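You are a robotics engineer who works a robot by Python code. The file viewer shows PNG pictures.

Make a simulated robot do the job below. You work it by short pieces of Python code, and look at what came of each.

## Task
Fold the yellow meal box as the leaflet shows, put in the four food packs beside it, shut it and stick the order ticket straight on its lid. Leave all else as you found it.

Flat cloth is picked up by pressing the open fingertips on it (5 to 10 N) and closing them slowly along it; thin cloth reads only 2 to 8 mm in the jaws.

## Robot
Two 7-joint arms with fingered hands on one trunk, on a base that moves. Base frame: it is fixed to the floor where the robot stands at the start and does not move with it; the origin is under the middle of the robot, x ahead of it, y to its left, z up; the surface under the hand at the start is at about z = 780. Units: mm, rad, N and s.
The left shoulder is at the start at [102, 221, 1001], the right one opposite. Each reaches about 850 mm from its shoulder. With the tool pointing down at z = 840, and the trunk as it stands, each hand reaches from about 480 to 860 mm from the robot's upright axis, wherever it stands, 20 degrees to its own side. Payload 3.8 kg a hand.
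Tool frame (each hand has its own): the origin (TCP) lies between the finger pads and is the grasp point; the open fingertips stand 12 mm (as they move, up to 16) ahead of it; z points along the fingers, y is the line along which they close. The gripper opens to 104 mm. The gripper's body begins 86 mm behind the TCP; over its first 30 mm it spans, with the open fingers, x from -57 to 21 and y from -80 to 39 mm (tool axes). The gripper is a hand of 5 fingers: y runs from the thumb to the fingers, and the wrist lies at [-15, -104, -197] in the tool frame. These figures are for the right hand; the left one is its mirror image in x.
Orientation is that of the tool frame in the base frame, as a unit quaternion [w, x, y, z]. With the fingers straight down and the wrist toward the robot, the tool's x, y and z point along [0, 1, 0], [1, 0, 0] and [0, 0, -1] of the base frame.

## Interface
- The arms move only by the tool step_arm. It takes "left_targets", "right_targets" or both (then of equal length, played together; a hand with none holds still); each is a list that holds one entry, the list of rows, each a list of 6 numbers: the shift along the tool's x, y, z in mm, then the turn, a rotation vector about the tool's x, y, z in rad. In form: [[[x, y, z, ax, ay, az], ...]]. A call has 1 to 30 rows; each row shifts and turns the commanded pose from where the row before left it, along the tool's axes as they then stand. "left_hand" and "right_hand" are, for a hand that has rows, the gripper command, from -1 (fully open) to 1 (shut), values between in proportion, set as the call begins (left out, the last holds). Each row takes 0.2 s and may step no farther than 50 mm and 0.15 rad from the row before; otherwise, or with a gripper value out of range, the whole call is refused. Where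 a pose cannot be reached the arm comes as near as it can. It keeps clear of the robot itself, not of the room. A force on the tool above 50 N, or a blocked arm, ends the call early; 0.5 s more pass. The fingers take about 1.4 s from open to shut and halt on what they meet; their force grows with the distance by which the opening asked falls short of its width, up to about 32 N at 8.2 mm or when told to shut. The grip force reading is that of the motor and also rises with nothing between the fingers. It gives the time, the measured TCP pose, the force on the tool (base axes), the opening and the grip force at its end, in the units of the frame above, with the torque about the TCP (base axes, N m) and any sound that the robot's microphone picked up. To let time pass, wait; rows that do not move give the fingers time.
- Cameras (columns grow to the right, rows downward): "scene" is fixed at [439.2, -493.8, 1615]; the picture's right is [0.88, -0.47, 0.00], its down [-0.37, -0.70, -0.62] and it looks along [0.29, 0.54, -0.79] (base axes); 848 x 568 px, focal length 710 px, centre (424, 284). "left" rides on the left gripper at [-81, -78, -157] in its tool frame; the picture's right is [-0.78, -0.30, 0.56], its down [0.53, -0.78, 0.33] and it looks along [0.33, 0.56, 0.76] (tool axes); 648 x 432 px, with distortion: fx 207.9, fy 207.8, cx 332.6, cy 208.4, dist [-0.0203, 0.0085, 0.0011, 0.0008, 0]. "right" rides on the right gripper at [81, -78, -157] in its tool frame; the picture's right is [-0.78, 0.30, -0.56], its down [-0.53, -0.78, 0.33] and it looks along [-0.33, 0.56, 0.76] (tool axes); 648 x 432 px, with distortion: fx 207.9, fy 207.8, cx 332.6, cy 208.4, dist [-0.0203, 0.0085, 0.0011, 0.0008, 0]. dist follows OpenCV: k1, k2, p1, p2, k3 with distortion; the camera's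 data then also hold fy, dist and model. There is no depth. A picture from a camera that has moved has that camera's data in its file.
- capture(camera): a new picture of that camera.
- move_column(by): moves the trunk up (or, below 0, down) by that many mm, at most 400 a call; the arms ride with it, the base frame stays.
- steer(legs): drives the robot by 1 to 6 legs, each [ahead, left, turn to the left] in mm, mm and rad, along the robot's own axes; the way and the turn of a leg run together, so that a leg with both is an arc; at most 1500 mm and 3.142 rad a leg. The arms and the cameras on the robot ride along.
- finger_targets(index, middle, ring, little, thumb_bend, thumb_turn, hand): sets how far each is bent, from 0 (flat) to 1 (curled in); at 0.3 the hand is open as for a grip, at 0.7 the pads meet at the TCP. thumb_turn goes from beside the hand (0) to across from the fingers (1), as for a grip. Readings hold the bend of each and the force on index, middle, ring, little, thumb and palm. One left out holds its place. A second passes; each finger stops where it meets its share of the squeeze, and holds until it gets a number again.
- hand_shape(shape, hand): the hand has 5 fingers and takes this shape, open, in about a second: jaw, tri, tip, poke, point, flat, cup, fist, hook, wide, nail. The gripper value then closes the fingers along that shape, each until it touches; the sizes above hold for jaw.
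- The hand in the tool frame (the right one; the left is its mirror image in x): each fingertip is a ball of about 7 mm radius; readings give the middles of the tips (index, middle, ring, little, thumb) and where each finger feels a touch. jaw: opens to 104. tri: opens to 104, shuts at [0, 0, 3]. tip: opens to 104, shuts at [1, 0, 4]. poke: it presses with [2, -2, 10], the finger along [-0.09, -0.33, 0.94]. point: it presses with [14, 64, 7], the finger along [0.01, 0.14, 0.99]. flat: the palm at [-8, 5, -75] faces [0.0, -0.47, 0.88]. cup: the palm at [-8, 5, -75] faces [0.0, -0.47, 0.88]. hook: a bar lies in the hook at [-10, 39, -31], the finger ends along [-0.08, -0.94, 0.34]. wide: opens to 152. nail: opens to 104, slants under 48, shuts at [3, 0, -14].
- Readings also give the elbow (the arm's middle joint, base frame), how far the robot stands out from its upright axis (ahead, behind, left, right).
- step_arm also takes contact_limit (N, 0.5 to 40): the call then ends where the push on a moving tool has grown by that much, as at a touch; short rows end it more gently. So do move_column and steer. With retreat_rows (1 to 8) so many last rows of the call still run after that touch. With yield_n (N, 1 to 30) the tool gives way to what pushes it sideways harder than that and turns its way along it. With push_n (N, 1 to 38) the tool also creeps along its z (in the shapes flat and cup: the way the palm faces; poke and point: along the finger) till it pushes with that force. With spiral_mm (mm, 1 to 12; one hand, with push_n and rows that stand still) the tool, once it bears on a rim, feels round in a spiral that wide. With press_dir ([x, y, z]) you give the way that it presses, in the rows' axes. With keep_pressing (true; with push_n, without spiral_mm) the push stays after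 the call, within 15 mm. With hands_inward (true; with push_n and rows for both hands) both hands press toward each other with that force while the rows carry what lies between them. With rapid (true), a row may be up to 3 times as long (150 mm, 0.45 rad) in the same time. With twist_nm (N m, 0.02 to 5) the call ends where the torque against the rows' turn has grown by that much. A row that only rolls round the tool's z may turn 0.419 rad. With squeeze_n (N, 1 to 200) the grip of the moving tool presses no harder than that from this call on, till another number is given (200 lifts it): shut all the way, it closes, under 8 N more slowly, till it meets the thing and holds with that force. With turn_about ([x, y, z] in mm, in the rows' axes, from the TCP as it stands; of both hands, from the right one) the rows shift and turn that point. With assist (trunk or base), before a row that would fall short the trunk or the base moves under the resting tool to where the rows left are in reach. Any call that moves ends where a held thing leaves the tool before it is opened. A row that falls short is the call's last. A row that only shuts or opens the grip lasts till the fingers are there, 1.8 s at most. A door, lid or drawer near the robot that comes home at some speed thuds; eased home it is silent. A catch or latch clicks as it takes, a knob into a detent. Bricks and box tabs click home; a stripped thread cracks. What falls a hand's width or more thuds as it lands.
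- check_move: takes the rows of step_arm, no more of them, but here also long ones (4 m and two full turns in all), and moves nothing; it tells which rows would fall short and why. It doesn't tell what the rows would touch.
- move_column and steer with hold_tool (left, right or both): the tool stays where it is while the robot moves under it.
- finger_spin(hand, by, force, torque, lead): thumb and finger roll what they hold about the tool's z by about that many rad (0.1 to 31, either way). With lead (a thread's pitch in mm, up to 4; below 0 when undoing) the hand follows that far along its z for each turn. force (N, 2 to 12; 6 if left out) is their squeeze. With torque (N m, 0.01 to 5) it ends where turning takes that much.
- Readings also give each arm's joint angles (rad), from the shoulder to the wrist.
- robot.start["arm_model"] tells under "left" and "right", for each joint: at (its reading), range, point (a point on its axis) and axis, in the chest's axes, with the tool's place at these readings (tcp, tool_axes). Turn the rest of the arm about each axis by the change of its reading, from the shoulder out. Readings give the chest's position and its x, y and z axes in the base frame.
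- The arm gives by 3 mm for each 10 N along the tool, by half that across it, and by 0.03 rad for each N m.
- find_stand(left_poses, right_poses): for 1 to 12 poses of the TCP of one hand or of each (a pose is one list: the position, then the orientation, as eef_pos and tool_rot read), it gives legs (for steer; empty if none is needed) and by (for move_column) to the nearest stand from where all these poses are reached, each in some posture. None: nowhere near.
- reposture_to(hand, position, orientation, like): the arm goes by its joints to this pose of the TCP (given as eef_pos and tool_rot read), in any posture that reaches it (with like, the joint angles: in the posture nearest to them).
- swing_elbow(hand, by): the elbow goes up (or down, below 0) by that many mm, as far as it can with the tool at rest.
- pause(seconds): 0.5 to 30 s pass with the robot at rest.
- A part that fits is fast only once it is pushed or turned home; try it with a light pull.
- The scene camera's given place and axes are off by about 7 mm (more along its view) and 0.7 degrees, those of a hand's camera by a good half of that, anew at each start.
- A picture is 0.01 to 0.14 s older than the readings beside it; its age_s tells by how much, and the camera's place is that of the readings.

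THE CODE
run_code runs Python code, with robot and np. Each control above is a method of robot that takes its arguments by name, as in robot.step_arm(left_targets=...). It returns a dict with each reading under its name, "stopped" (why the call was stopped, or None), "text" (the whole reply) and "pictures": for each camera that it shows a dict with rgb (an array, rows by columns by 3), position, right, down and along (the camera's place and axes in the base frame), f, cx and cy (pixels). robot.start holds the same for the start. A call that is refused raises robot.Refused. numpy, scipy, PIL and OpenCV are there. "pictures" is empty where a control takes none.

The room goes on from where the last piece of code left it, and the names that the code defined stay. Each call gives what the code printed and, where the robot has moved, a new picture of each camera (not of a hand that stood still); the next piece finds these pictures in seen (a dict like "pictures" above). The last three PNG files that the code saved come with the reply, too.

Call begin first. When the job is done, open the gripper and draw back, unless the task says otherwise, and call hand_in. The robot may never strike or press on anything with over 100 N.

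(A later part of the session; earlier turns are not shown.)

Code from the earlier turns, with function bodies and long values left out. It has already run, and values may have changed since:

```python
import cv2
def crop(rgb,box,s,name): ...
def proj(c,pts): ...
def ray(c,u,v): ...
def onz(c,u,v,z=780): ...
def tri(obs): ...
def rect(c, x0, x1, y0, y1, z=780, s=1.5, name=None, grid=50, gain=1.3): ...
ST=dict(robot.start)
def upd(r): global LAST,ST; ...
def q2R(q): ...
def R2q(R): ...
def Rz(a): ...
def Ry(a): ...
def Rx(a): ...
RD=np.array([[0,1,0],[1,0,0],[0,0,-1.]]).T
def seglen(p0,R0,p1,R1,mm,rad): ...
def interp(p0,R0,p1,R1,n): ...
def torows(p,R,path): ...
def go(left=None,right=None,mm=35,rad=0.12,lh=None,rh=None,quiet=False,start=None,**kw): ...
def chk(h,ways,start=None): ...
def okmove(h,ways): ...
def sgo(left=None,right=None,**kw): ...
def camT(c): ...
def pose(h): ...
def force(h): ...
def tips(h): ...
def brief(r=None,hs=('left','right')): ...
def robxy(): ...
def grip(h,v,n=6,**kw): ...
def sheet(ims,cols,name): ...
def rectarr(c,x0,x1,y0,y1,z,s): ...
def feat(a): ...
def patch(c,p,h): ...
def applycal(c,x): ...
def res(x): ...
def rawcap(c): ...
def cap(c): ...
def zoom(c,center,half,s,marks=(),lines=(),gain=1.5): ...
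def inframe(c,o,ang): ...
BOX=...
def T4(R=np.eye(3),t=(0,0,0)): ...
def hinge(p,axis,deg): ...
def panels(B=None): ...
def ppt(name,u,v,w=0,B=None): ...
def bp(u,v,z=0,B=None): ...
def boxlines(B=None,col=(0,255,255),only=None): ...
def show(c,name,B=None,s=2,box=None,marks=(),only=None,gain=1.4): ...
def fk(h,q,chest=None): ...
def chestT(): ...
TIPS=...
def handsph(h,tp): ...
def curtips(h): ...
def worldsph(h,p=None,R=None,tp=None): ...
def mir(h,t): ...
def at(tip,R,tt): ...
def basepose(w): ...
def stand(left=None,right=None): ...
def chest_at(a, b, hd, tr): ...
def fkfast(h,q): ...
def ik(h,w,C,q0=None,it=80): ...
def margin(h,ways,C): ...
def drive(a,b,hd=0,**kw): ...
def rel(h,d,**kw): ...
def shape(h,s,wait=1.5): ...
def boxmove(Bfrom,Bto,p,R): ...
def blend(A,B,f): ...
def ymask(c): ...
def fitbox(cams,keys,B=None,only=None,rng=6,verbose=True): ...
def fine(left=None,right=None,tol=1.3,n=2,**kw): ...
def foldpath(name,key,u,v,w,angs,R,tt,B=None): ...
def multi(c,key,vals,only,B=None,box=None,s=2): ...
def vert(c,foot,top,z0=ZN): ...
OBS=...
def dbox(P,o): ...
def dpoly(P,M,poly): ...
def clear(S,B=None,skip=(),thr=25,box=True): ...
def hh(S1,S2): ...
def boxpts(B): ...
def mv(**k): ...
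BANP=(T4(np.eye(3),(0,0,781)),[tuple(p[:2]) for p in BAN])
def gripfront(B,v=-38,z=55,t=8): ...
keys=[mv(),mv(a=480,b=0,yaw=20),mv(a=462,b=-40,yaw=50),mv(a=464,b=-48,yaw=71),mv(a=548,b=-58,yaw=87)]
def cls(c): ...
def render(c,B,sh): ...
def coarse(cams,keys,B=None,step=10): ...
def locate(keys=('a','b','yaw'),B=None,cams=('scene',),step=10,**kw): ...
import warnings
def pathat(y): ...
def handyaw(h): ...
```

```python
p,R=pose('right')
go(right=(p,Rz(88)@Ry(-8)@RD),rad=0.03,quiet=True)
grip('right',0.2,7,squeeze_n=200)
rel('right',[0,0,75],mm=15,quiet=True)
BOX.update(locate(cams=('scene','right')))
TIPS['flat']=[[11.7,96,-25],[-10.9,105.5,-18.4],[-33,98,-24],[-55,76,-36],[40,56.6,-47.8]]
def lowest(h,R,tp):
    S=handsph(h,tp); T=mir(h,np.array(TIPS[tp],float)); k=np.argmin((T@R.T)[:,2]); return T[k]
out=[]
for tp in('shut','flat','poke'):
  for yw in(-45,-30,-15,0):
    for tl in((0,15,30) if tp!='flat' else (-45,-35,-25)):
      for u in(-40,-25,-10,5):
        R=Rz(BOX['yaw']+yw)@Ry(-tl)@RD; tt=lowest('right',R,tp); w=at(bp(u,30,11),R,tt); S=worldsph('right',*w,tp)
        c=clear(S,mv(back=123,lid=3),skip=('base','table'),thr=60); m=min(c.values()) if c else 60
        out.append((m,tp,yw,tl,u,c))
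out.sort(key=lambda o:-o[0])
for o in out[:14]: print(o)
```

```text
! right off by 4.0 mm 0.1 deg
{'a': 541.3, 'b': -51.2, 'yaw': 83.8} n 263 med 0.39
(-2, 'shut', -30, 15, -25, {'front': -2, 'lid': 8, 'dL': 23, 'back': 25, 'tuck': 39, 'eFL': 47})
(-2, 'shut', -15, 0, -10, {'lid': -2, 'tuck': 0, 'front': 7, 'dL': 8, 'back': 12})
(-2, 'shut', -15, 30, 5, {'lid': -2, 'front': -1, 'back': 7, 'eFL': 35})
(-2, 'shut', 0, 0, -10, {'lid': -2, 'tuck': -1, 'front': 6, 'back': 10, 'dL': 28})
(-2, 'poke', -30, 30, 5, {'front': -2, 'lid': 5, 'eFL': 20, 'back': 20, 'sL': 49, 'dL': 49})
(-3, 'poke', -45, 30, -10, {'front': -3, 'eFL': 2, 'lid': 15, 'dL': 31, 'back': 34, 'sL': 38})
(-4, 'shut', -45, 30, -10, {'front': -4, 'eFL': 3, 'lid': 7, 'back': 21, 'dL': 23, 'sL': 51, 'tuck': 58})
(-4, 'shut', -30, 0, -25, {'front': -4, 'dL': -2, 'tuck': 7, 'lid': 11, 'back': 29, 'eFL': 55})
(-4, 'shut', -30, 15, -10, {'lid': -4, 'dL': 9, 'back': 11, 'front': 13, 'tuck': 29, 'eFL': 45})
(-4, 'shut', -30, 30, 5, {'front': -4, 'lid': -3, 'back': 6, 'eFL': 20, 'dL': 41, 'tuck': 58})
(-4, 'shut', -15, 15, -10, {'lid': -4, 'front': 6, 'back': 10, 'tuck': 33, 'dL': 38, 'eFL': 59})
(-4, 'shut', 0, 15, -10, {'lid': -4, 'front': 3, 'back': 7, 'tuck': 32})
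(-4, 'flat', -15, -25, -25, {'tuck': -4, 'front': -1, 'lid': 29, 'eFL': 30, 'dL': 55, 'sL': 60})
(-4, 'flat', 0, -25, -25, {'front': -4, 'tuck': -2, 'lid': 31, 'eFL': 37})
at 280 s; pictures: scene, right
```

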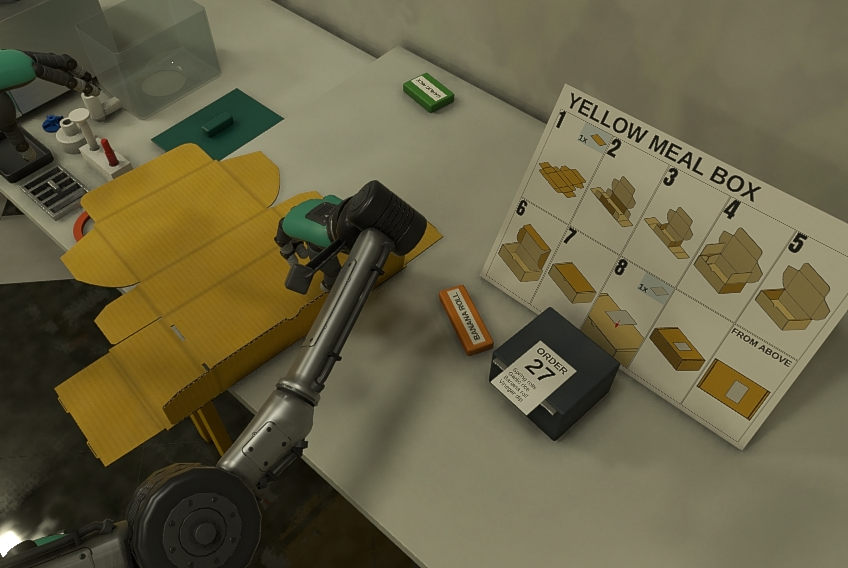

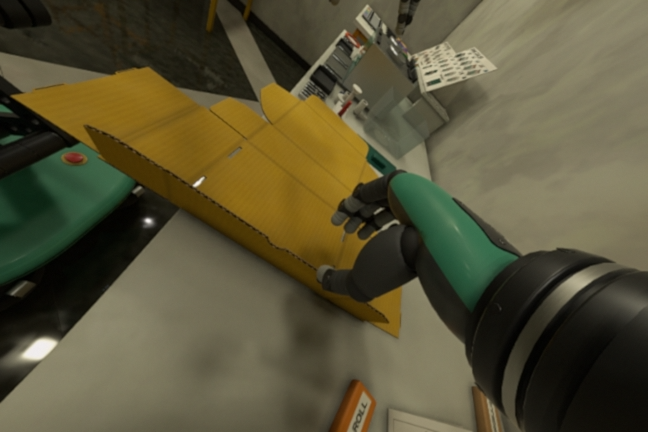

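```python
Rh=Rz(BOX['yaw']-28)@Ry(-15)@RD
def holdpose(h,u,v,R,tp='shut',z=11): return at(bp(u,v,z),R,lowest(h,R,tp))
hw=holdpose('right',-22,25,Rh)
IL=mir('left',TIPS['flat'][0]); ML=mir('left',TIPS['flat'][1])
def lift1(t):
    f=np.clip((t-5)/30,0,1); R=Rz(BOX['yaw']-90-20*f)@Ry(-15)@RD
    v=177-30*np.clip((t-3)/15,0,1)
    return at(ppt('lid',232+10*f,v,-9.5,mv(back=t)),R,IL)
angs=[-4,0,4,8,14,20,30,40,50,60,70,80,90,100,110]
SH=worldsph('right',*hw,'shut')
for t in angs:
    w=lift1(t); S=worldsph('left',*w,'flat'); print(t,np.round(w[0]),hh(S,SH),clear(S,mv(back=t),thr=20),clear(SH,mv(back=max(t-12,0),lid=18*(t>20),dL=12*(t>20)),skip=('base','table','front'),thr=15))
def push2(t):
    R=Rz(BOX['yaw']-90-50)@Ry(-13)@RD
    return at(ppt('back',79+64,70,-9.5,mv(back=t)),R,IL)
for t in(55,70,90,110,125):
    w=push2(t); S=worldsph('left',*w,'flat'); print(t,np.round(w[0]),hh(S,SH),clear(S,mv(back=t),thr=20))
for a,b,tr in[(-170,-30,205),(-170,30,205),(-130,0,250),(-130,60,250),(-200,0,175),(-150,-60,250)]:
    C=chest_at(a,b,0,tr); print(a,b,tr,[round(float(margin('left',[w],C)),2) for w in[lift1(-4),lift1(50),lift1(90),lift1(110),push2(60),push2(125)]],round(float(margin('right',[hw],C)),2))
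```

```text
-4 [306. 219. 712.] 268 {'dL': -4, 'table': 11} {}
0 [306. 220. 723.] 266 {'dL': -3, 'table': 11} {}
4 [308. 220. 733.] 263 {'dL': -4, 'table': 9} {}
8 [317. 222. 744.] 258 {'dL': -5, 'table': 5} {}
14 [331. 227. 761.] 249 {'dL': -8, 'table': 19} {}
20 [341. 229. 777.] 243 {'dL': -8} {}
30 [345. 231. 804.] 237 {'dL': -8} {}
40 [346. 222. 830.] 227 {'dL': -8} {}
50 [344. 203. 851.] 213 {'dL': -5} {}
60 [341. 181. 868.] 198 {'dL': 0} {}
70 [339. 156. 882.] 183 {'dL': 1} {}
80 [336. 129. 891.] 166 {'dL': 0} {}
90 [333. 101. 895.] 139 {'dL': 1} {}
100 [330.  73. 894.] 112 {'dL': 0} {}
110 [326.  45. 888.] 85 {'dL': 0} {}
55 [446. 159. 782.] 111 {'back': 0, 'lid': 4, 'dL': 5, 'eBL': 7}
70 [445. 145. 792.] 97 {'back': 1, 'lid': 6, 'dL': 10, 'eBL': 11}
90 [442. 124. 799.] 77 {'back': 1, 'lid': 9, 'eBL': 15, 'dL': 15}
110 [440. 102. 798.] 56 {'back': 1, 'lid': 9, 'eBL': 19}
125 [438.  86. 793.] 42 {'back': 1, 'lid': 9}
-170 -30 205 [0.44, 0.38, 0.25, 0.25, 0.75, 0.85] 0.35
-170 30 205 [0.42, 0.34, 0.27, 0.32, 0.79, 0.84] 0.37
-130 0 250 [0.51, 0.35, 0.23, 0.26, 0.78, 0.86] 0.4
-130 60 250 [0.51, 0.33, 0.28, 0.35, 0.8, 0.81] 0.39
-200 0 175 [0.39, 0.39, 0.3, 0.33, 0.73, 0.81] 0.28
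-150 -60 250 [0.6, 0.48, 0.29, 0.29, 0.61, 0.74] 0.17
at 280 s; pictures: none, as the robot has not moved
```

```python
def lift1(t):
    f=np.clip((t-8)/30,0,1); R=Rz(BOX['yaw']-90-20*f)@Ry(-15)@RD
    v=177-30*np.clip((t-7)/15,0,1)
    return at(ppt('lid',232+10*f,v,-9.5,mv(back=t)),R,IL)
go(right=(hw[0]+[0,0,130],hw[1]),rh=1.0,squeeze_n=5,quiet=True)
upd(robot.hand_shape(shape='flat',hand='left'))
upd(robot.move_column(by=45)); drive(-135,30)
def hold(h,w,n=20,up=90):
    sgo(**{h:[(w[0]+[0,0,up],w[1]),(w[0]+[0,0,14],w[1])]},quiet=True,mm=25); fine(**{h:(w[0]+[0,0,14],w[1])})
    p,R=pose(h); r=upd(robot.step_arm(**{h+'_targets':[torows(p,R,interp(p,R,p+[0,0,-28],R,9))]},contact_limit=3))
    if not r['stopped']: print('NO TOUCH'); return
    r=upd(robot.step_arm(**{h+'_targets':[[[0]*6]*7]},push_n=n,press_dir=[float(x) for x in R.T@np.array([0,0,-1.])],keep_pressing=True)); brief(r,(h,))
hold('right',hw)
print(np.round(tips('right')))
w0=lift1(-6); pre=(w0[0]+[-45,0,0],w0[1])
print(pose('left')[0],okmove('left',[(pre[0]+[40,50,130],pre[1]),(pre[0]+[0,0,60],pre[1]),pre]+[lift1(t) for t in angs]))
```

```text
at [-134.9   35.    -0.2] None
  ! right off by 3.1 mm 0.2 deg
t 295.0 stopped: None
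  right [517.5 -63.8 795.6] z [ 0.15  0.22 -0.96] y [0.54 0.8  0.27] F [-5.4 -5.4 18.6] w 0.0 ff [0.0, 0.0, 0.0, 0.0, 25.3, 0.0]
[[516. -55. 792.]
 [530. -66. 793.]
 [542. -76. 797.]
 [554. -86. 809.]
 [516. -65. 793.]]
[ 397.41733934  295.11019703 1047.8       ] None
at 295 s; pictures: scene, right, left
```

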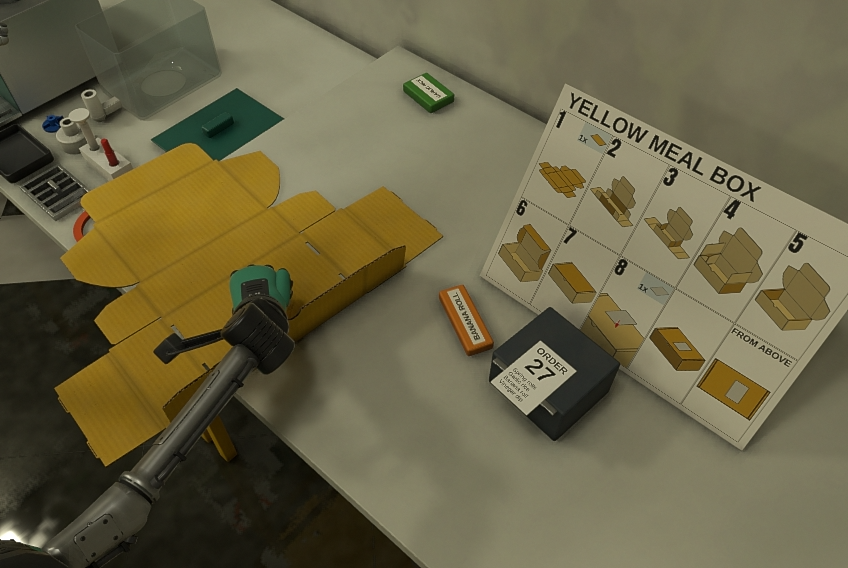

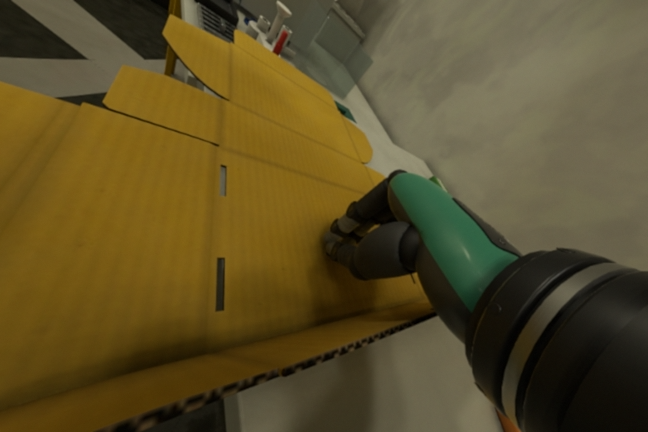

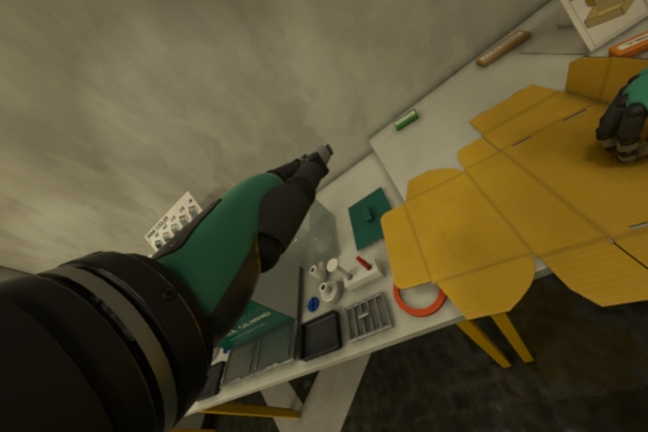

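```python
BOX.update(locate(cams=('scene','left')))
IL=np.array(ST['left_fingertips'][0]); print(IL)
w0=lift1(-6); pre=(w0[0]+[-45,0,0],w0[1])
go(left=[(pre[0]+[40,50,130],pre[1]),(pre[0]+[0,0,60],pre[1]),pre],quiet=True); fine(left=pre)
print(np.round(tips('left')))
r=go(left=w0,mm=5,contact_limit=4); print(np.round(tips('left')))
if not r['stopped']:
  for A in([-2,2,6,10],[14,20,25],[30,35,40]):
    r=go(left=[lift1(t) for t in A],mm=7,quiet=True); print(A[-1],np.round(force('left'),1),r['left_finger forces'],np.round(force('right'),1))
    if r['stopped']: break
Bx=locate(('a','b','yaw','back','lid','dL'),mv(back=30,lid=12,dL=10))
show(cap('scene'),'a.png',Bx,box=(0,50,520,520),s=2)
```

```text
{'a': 537.2, 'b': -49.5, 'yaw': 83.2} n 249 med 0.4
[-11.2  94.3 -21. ]
[[345. 200. 756.]
 [357. 220. 753.]
 [354. 244. 760.]
 [330. 268. 763.]
 [298. 176. 772.]]
t 302.1 stopped: None
  left [304.7 220.9 710.8] z [ 0.25 -0.04 -0.97] y [ 0.96 -0.12  0.25] F [ 0.8 -1.  -0.2] w 0.0 ff [0.0, 0.0, 0.0, 0.1, 0.0, 0.0]
[[389. 199. 755.]
 [401. 220. 752.]
 [397. 243. 759.]
 [373. 268. 761.]
 [342. 175. 771.]]
10 [-1.5  0.3 -1.7] [0.1, 1.3, 0.0, 0.0, 0.0, 0.1] [-2.3 -3.4 19.4]
25 [-1.5  0.7 -2.4] [0.0, 2.4, 0.1, 0.1, 0.1, 0.0] [-1.9 -1.1 19.2]
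40 [-1.7  2.  -1.8] [1.2, 1.6, 0.0, 0.1, 0.1, 0.0] [-0.7 -0.6 18.5]
{'a': 540.3, 'b': -48.0, 'yaw': 82.0, 'back': 30.9, 'lid': 8.4, 'dL': 24.4} n 167 med 0.39
at 309 s; pictures: scene, left, a.png
```

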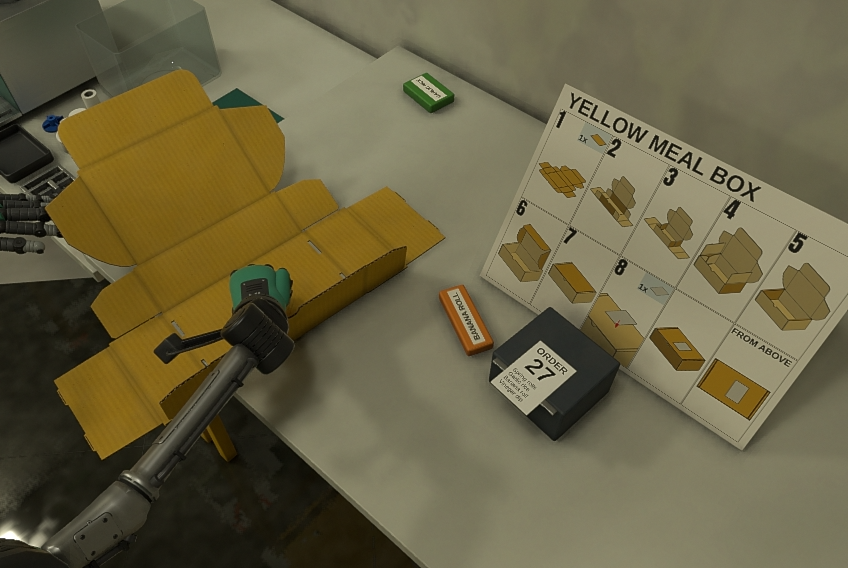

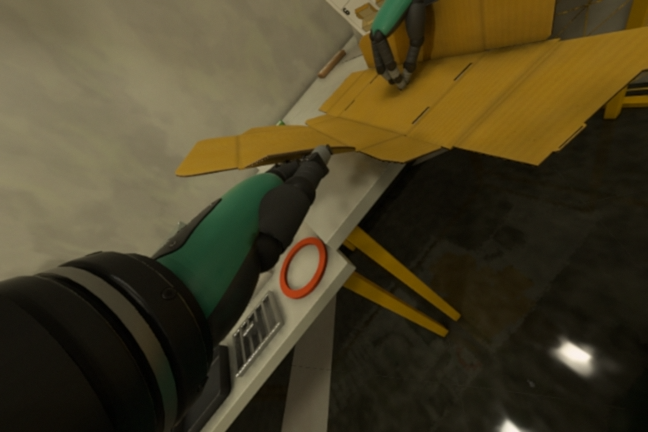

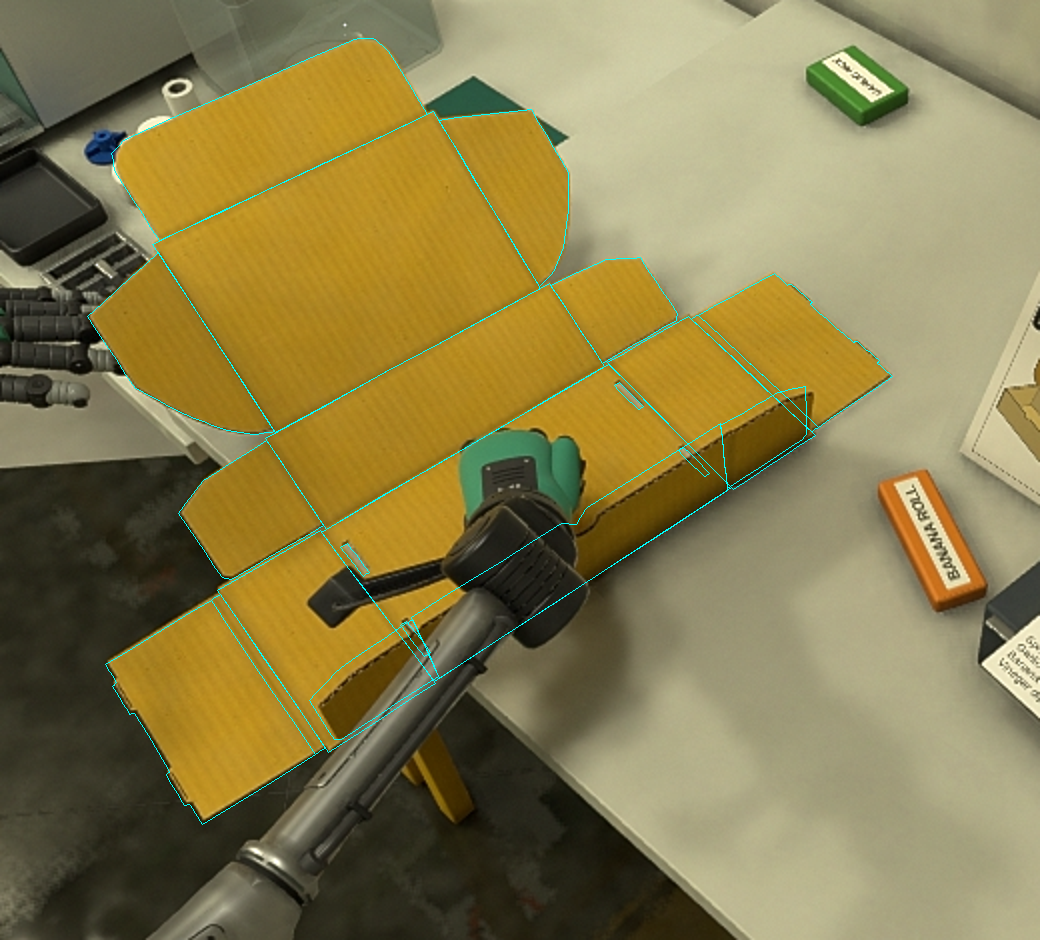

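```python
BOX.update({k:Bx[k] for k in('a','b','yaw')})
def lift2(t):
    R=Rz(BOX['yaw']-90-24)@Ry(-15)@RD
    return at(ppt('lid',236,138,-9.5,mv(back=t)),R,IL)
Bp=Bx
for A in([45,50,56,62],[68,74,80,86],[92,98,104,110]):
    r=go(left=[lift2(t) for t in A],mm=8,quiet=True); print(A[-1],np.round(force('left'),1),r['left_finger forces'],np.round(force('right'),1))
    if r['stopped']: break
    Bp=locate(('a','b','yaw','back','lid','dL'),dict(Bp,back=A[-1]-10))
show(cap('scene'),'a.png',Bp,box=(0,0,520,520),s=2)
```

```text
62 [-1.9  1.1 -0.9] [2.4, 0.0, 0.0, 0.0, 0.0, 0.0] [-1.3 -1.8 19.5]
{'a': 540.5, 'b': -47.2, 'yaw': 81.7, 'back': 54.6, 'lid': 8.9, 'dL': 24.7} n 177 med 0.38
86 [ 1.1  2.  -1.9] [1.8, 0.0, 0.0, 0.1, 0.0, 0.0] [-0.9 -1.5 18.4]
{'a': 540.7, 'b': -47.4, 'yaw': 81.8, 'back': 79.2, 'lid': 9.2, 'dL': 22.7} n 167 med 0.29
110 [-0.4  1.1 -0.2] [1.3, 0.1, 0.1, 0.0, 0.0, 0.0] [-1.1 -0.3 18.1]
{'a': 540.8, 'b': -48.1, 'yaw': 82.1, 'back': 103.1, 'lid': 8.2, 'dL': 19.5} n 152 med 0.27
at 317 s; pictures: scene, left, a.png
```

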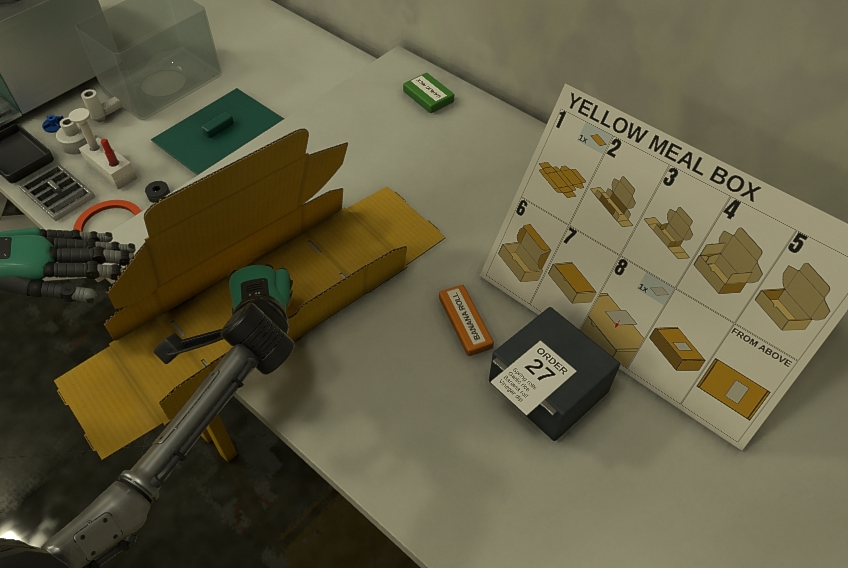

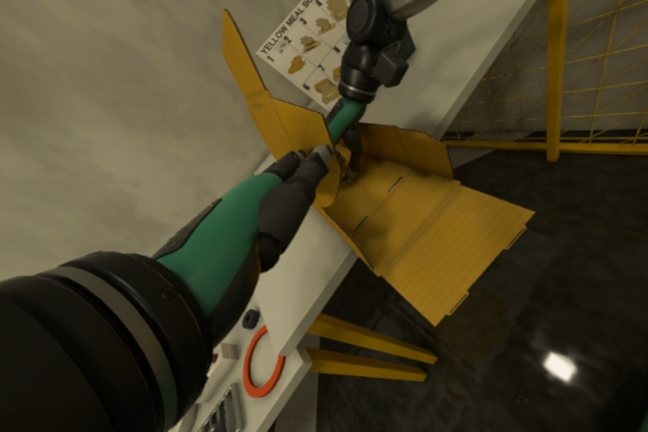

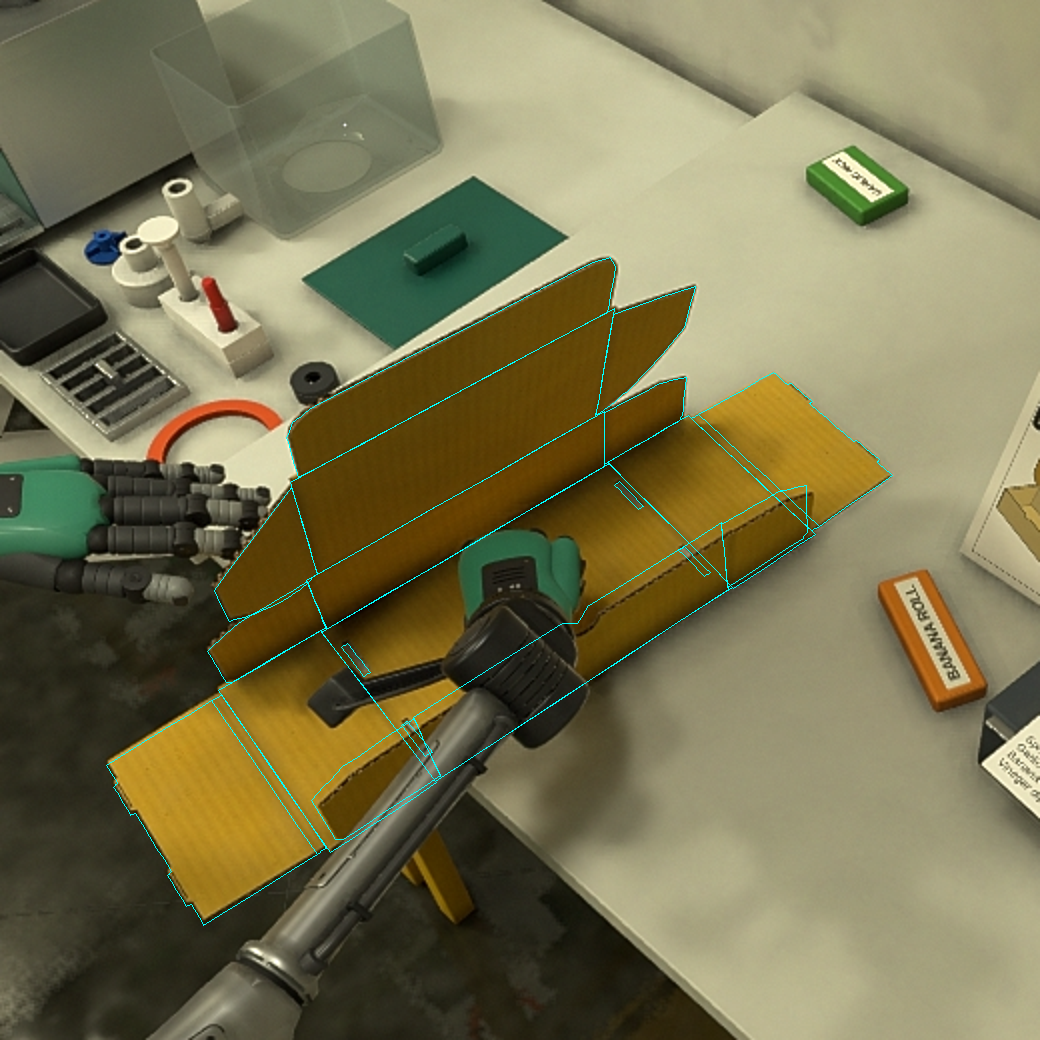

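```python
BOX.update({k:Bp[k] for k in('a','b','yaw')})
print(clear(worldsph('right'),mv(back=121,lid=8,dL=20),skip=('base','table'),thr=30),hh(worldsph('right'),worldsph('left',*lift2(128),'flat')))
r=go(left=[lift2(t) for t in(115,120,124,127)],mm=6,quiet=True); print(np.round(force('left'),1),r['left_finger forces'],np.round(force('right'),1))
Bq=locate(('a','b','yaw','back','lid','dL'),dict(Bp,back=120),step=4)
i1=show(cap('scene'),None,Bq,box=(40,80,480,480),s=1.5)
r=go(left=[lift2(t) for t in(118,108,98,88,78,70)],mm=9,quiet=True)
Br=locate(('a','b','yaw','back','lid','dL'),dict(Bp,back=88,lid=0,dL=0),step=4)
sheet([i1,show(cap('scene'),None,Br,box=(40,80,480,480),s=1.5),show(cap('left'),None,Br,s=1),show(cap('right'),None,Br,s=1)],2,'a.png')
```

```text
{'front': -2, 'lid': 8, 'dL': 12, 'back': 28} 50
[-1.   1.4  0.9] [1.4, 0.0, 0.0, 0.0, 0.1, 0.0] [-1.6 -1.7 18.5]
{'a': 540.4, 'b': -48.1, 'yaw': 82.1, 'back': 116.8, 'lid': 10.8, 'dL': 16.2} n 161 med 0.3
  ! left off by 3.1 mm 0.1 deg
{'a': 540.8, 'b': -46.9, 'yaw': 81.6, 'back': 77.9, 'lid': 1.2, 'dL': 15.1} n 170 med 0.46
at 324 s; pictures: scene, left, a.png
```

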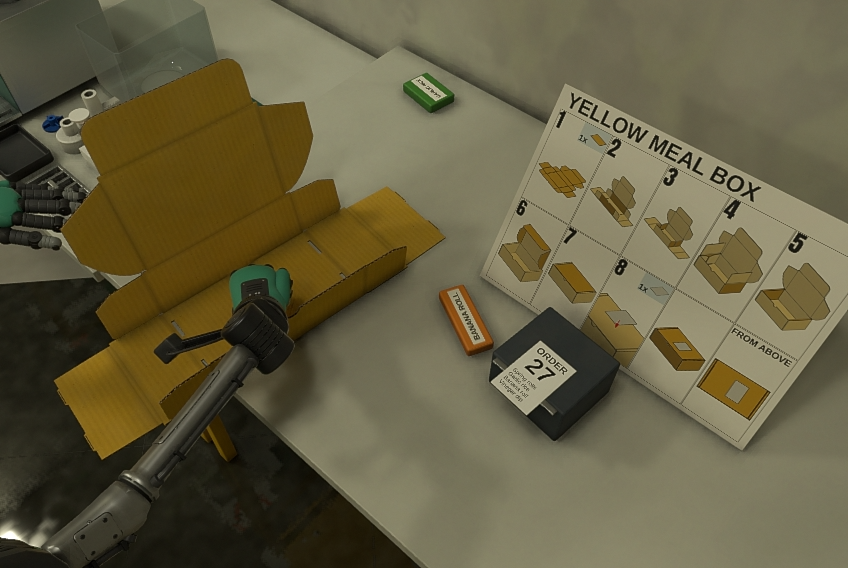

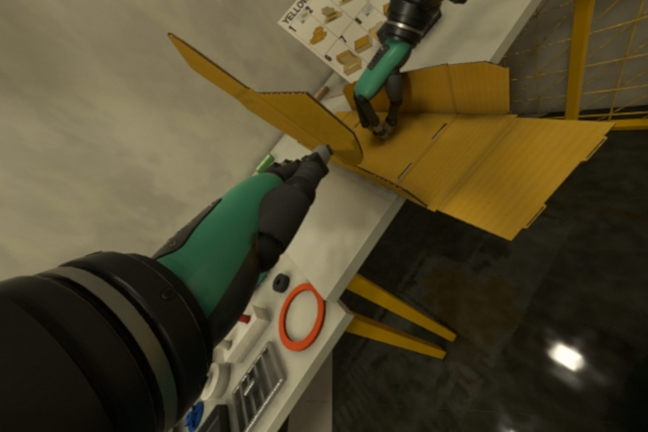

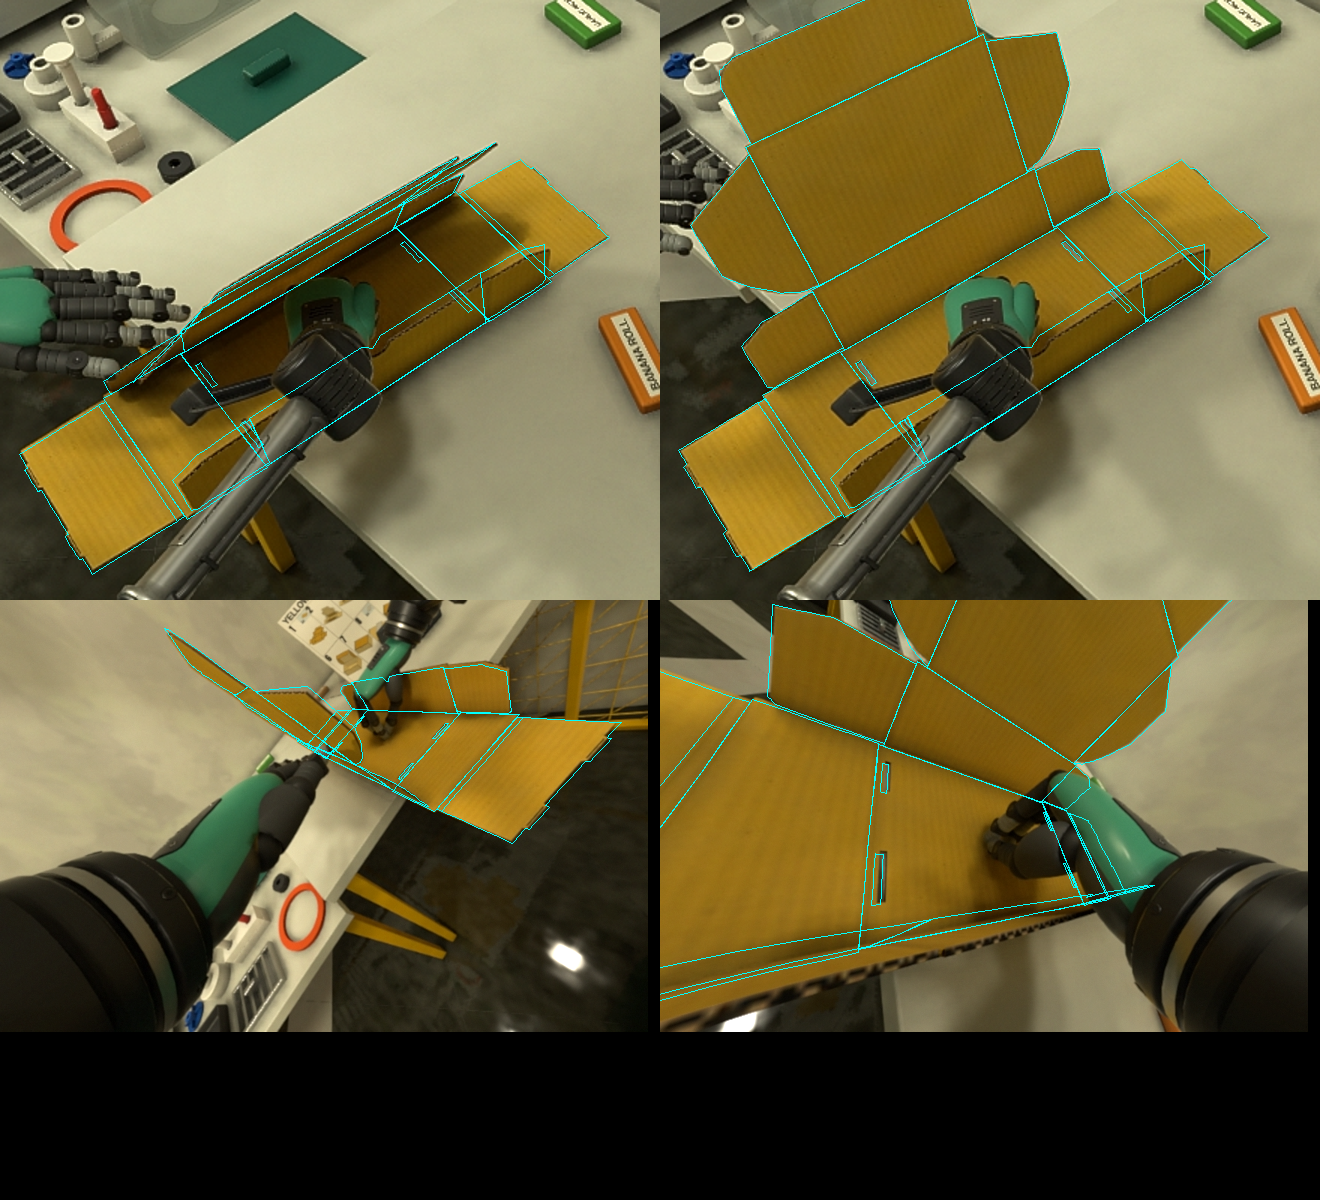

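```python
BOX.update(Br)
w=push2(62)
for t in(62,90,127): print(t,clear(worldsph('left',*push2(t)),mv(back=max(t,78)),thr=20),hh(worldsph('right'),worldsph('left',*push2(t))))
print(clear(worldsph('right'),mv(back=127,lid=4),skip=('base','table'),thr=30))
p,R=pose('left')
path=[(p+[0,50,0],R),(w[0]+[-30,50,10],w[1]),w]
def pathclear(h,path,B=None,tp=None,skip=(),thr=15,start=None,other=True):
    cur=start or pose(h); res={}; oh='left' if h=='right' else 'right'; So=worldsph(oh)
    for w in path:
        w=(np.array(w[0],float),w[1]); n=max(1,int(np.ceil(seglen(*cur,*w,12,0.08))))
        for q in interp(*cur,*w,n):
            S=worldsph(h,*q,tp); c=clear(S,B,skip,thr)
            if other:
                d=hh(S,So)
                if d<thr: c['hand']=d
            for k,v in c.items(): res[k]=min(res.get(k,99),v)
        cur=w
    return res
print(pathclear('left',path),okmove('left',path+[push2(127)]))
```

```text
62 {'back': 18} 108
90 {'back': 1, 'lid': 9, 'eBL': 15, 'dL': 15} 81
127 {'back': 0, 'lid': 9} 43
{'front': -3, 'lid': 0, 'dL': 7, 'back': 22, 'tuck': 25}
{} None
at 324 s; pictures: scene
```

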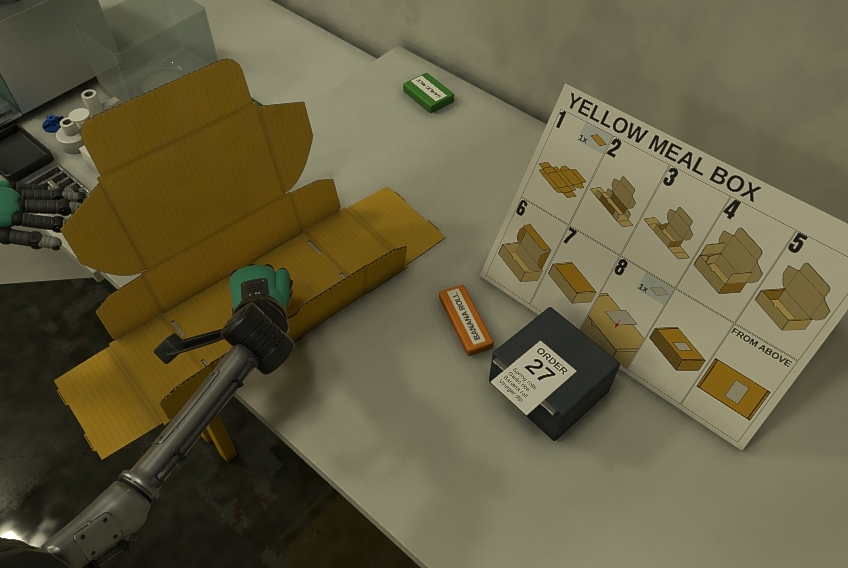

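```python
go(left=path,mm=20,quiet=True); fine(left=w)
r=go(left=[push2(t) for t in(72,82,92,102,110,117,122,127)],mm=6,quiet=True); print(np.round(force('left'),1),r['left_finger forces'],np.round(force('right'),1))
cs=[cap('scene'),cap('left')]
Bq=fitbox(cs,['back','lid'],mv(back=123,lid=4),rng=5)
i1=show(cs[1],None,Bq,s=1)
r=go(left=[push2(t) for t in(118,108,98,88,78,70)],mm=8,quiet=True)
Br=locate(('a','b','yaw','back','lid','dL'),mv(back=88),step=4)
sheet([i1,show(cap('scene'),None,Br,box=(40,40,480,480),s=1.5)],2,'a.png')
```

```text
! left off by 4.9 mm 0.5 deg
  ! left off by 3.5 mm 0.6 deg
[0.9 1.3 2.6] [4.9, 0.0, 0.1, 0.0, 0.1, 0.0] [-0.8 -1.7 18.9]
{'back': 122.5, 'lid': 1.2} n 190 med 0.5
  ! left off by 6.7 mm 2.3 deg
{'a': 540.6, 'b': -47.0, 'yaw': 81.7, 'back': 75.2, 'lid': 0.9, 'dL': 15.2} n 174 med 0.47
at 335 s; pictures: scene, left, a.png
```

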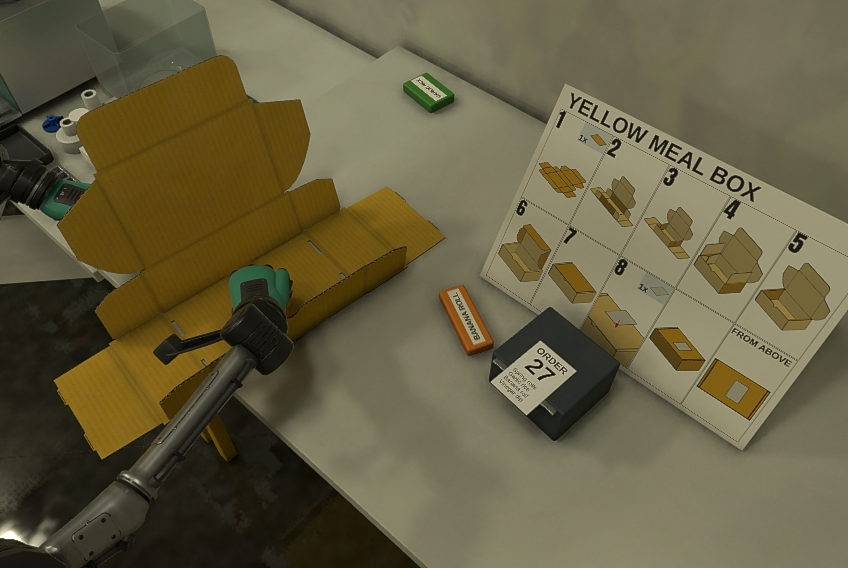

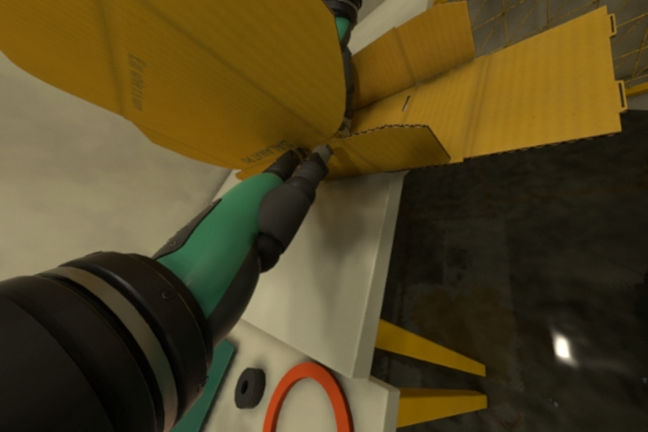

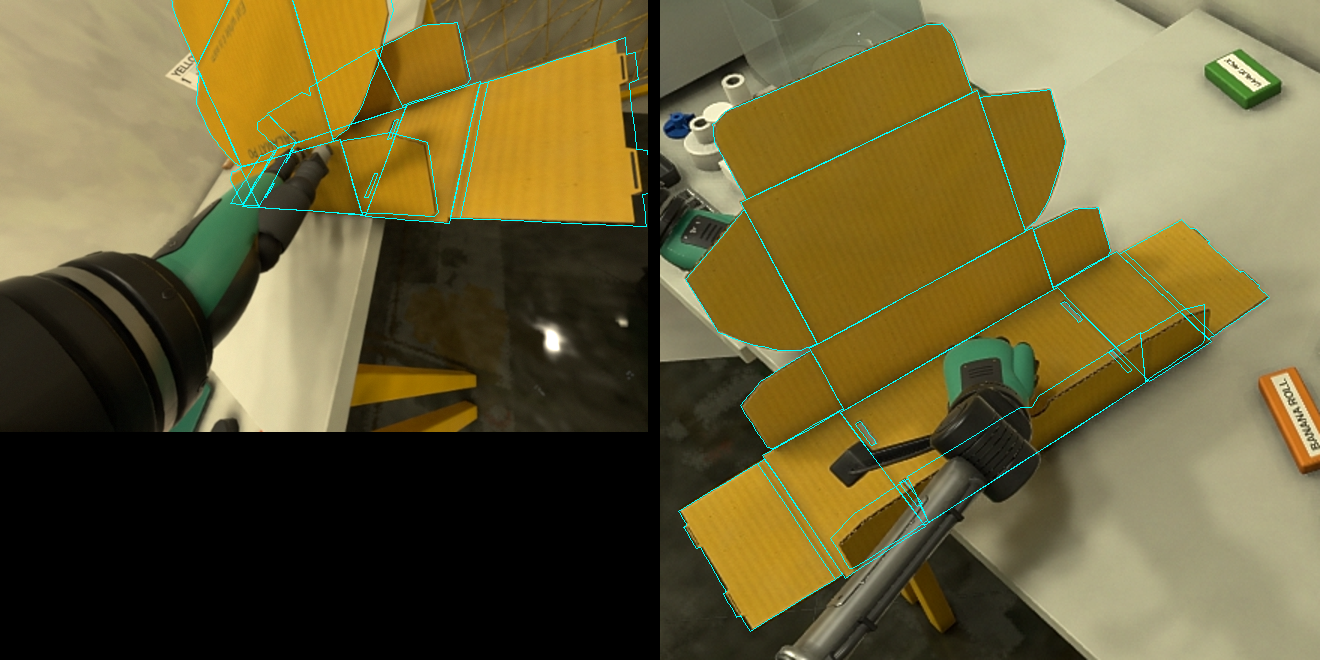

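```python
brief(); print(np.round(tips('left')),clear(worldsph('left'),Br,thr=25),ST['left_joint angles'])
rel('left',[-10,30,0],quiet=True)
for i in range(3):
    Br=fitbox([cap('scene')],['back','lid'],Br,rng=4); upd(robot.pause(seconds=4))
```

```text
t 334.5 stopped: None
  left [452.8 152.7 802.8] z [ 0.13 -0.23 -0.96] y [ 0.5  -0.82  0.26] F [-2.2  3.6 11.7] w 0.0 ff [13.8, 0.0, 0.0, 0.0, 0.0, 0.0]
  right [519.5 -62.1 794. ] z [ 0.16  0.22 -0.96] y [0.54 0.8  0.27] F [ 0.2 -1.4 18.8] w 0.0 ff [0.0, 7.2, 0.0, 0.0, 21.0, 0.1]
[[488.  72. 856.]
 [512.  75. 849.]
 [526.  95. 851.]
 [531. 127. 854.]
 [439.  96. 864.]] {'lid': 2, 'back': 2, 'dL': 17, 'eBL': 21} [0.677, 0.475, -0.522, 1.312, 1.314, -0.986, -0.892]
  ! left off by 7.7 mm 2.5 deg
{'back': 71.9, 'lid': -1.5} n 171 med 0.5
{'back': 72.0, 'lid': -1.5} n 178 med 0.5
{'back': 71.9, 'lid': -1.4} n 175 med 0.5
at 347 s; pictures: scene, left
```

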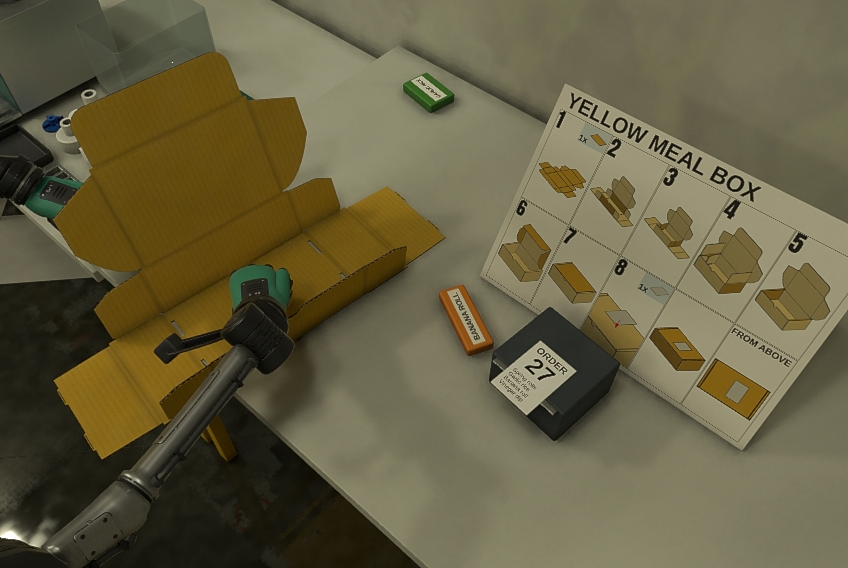

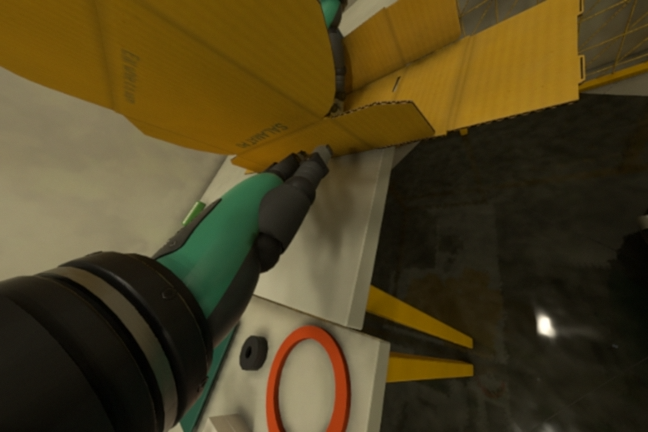

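```python
brief(hs=('left',))
BOX.update(Br)
def push2(t,r_=48):
    R=Rz(BOX['yaw']-90-50)@Ry(-8)@RD
    return at(ppt('back',79+r_,70,-9.5,mv(back=t)),R,IL)
w=push2(55); print(pathclear('left',[w]),[clear(worldsph('left',*push2(t)),mv(back=t),thr=15) for t in(90,128)])
go(left=w,mm=10,quiet=True); fine(left=w); print(np.round(tips('left')[0]),np.round(force('left'),1))
for A in((65,75,85,95),(103,110,117,122,126,129)):
    r=go(left=[push2(t) for t in A],mm=5,quiet=True); print(np.round(force('left'),1),r['left_finger forces'],np.round(force('right'),1))
cs=[cap('scene'),cap('left')]
Bq=fitbox(cs,['back','lid'],mv(back=123,lid=2),rng=5)
for A in((120,110,100),(90,80,72)):
    r=go(left=[push2(t) for t in A],mm=5,quiet=True); print(np.round(force('left'),1),r['left_finger forces'])
Br=locate(('a','b','yaw','back','lid','dL'),mv(back=88),step=4)
```

```text
t 347.3 stopped: None
  left [440.8 181.6 795.6] z [ 0.11 -0.18 -0.98] y [ 0.51 -0.83  0.21] F [0.2 0.6 0. ] w 0.0 ff [0.0, 0.0, 0.0, 0.0, 0.1, 0.1]
{'back': 11} [{'back': -1, 'eBL': 13}, {'back': 1}]
[488.  75. 818.] [-0.1  0.   0.1]
[ 0.3  1.  -0.8] [1.4, 0.1, 0.1, 0.1, 0.0, 0.0] [-2.7 -2.5 19.2]
[1.2 3.2 0.9] [3.4, 0.1, 0.0, 0.0, 0.0, 0.0] [-1.9 -1.7 19.5]
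{'back': 124.3, 'lid': 0.0} n 162 med 0.53
[0.  0.9 0.7] [0.8, 0.0, 0.1, 0.0, 0.0, 0.0]
[-0.2 -0.2  0.2] [0.0, 0.1, 0.0, 0.0, 0.0, 0.0]
{'a': 540.8, 'b': -47.6, 'yaw': 81.9, 'back': 90.7, 'lid': -0.7, 'dL': 15.2} n 166 med 0.33
at 356 s; pictures: scene, left
```

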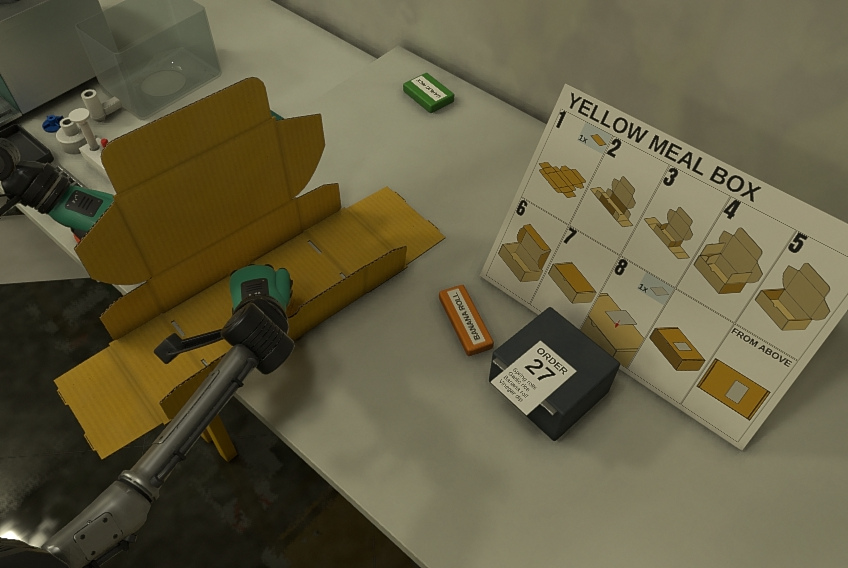

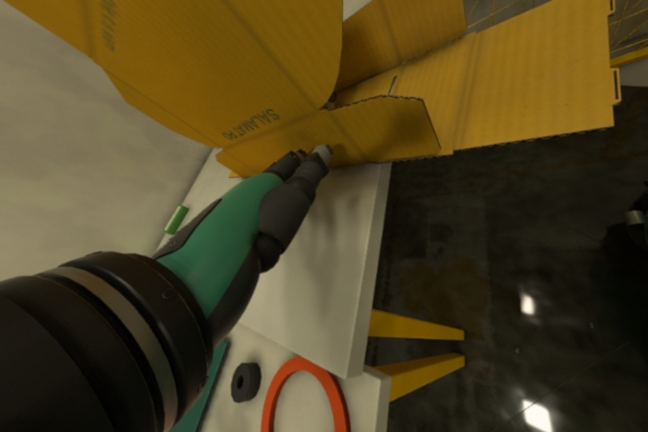

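```python
BOX.update(Br); BOX['lid']=0
p,R=pose('left'); go(left=(p+np.array([-60,50,45]),R),quiet=True)
def oneFinger(h):
    upd(robot.hand_shape(shape='point',hand=h)); upd(robot.pause(seconds=1.5))
    upd(robot.finger_targets(index=0.05,hand=h)); upd(robot.pause(seconds=1.5)); print(ST[h+'_fingertips'],ST[h+'_bend'])
oneFinger('left')
TIPS['one']=curtips('left').tolist()
I1=np.array(ST['left_fingertips'][0])
def earpose(h,name,phi,yawrel,tilt=10,r_=55,z=48,B=None,off=10.5):
    B=B or BOX; su=1 if name[1]=='B' else -1; sv=1 if name[2]=='L' else -1
    tip=ppt(name,su*(79+z),sv*(120+r_),-off,dict(B,**{name:phi}))
    return at(tip,Rz(B['yaw']+yawrel)@Ry(-tilt)@RD,mir(h,TIPS['one'][0]))
eb=lambda f:earpose('left','eBL',f,-90-50+55*np.clip(f/110,0,1))
for f in(-15,0,30,60,90,120):
    S=worldsph('left',*eb(f)); print(f,np.round(eb(f)[0]),clear(S,mv(eBL=max(f,0)),thr=20),hh(S,worldsph('right')),clear(worldsph('right'),mv(eBL=f),skip=('base','table','front'),thr=20))
print(pathclear('left',[eb(-18)]),okmove('left',[eb(f) for f in(-18,0,30,60,90,120)]))
```

```text
[[-11.1, 91.6, -18.4], [9.7, -6.1, -56.7], [24.9, -10.2, -62.1], [36.8, -9.7, -67.1], [-17.6, 31.5, -27.0]] [0.04, 1.0, 1.0, 1.0, 0.99, 0.87]
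-15 [350. 158. 795.] {'eBL': 15} 167 {}
0 [344. 145. 795.] {'eBL': 2} 164 {}
30 [322. 104. 795.] {'eBL': 1} 149 {}
60 [319.  61. 794.] {'eBL': 1} 126 {}
90 [333.  25. 794.] {'eBL': 2} 98 {}
120 [358.   8. 794.] {'eBL': 2} 72 {}
{} None
at 362 s; pictures: scene, left
```

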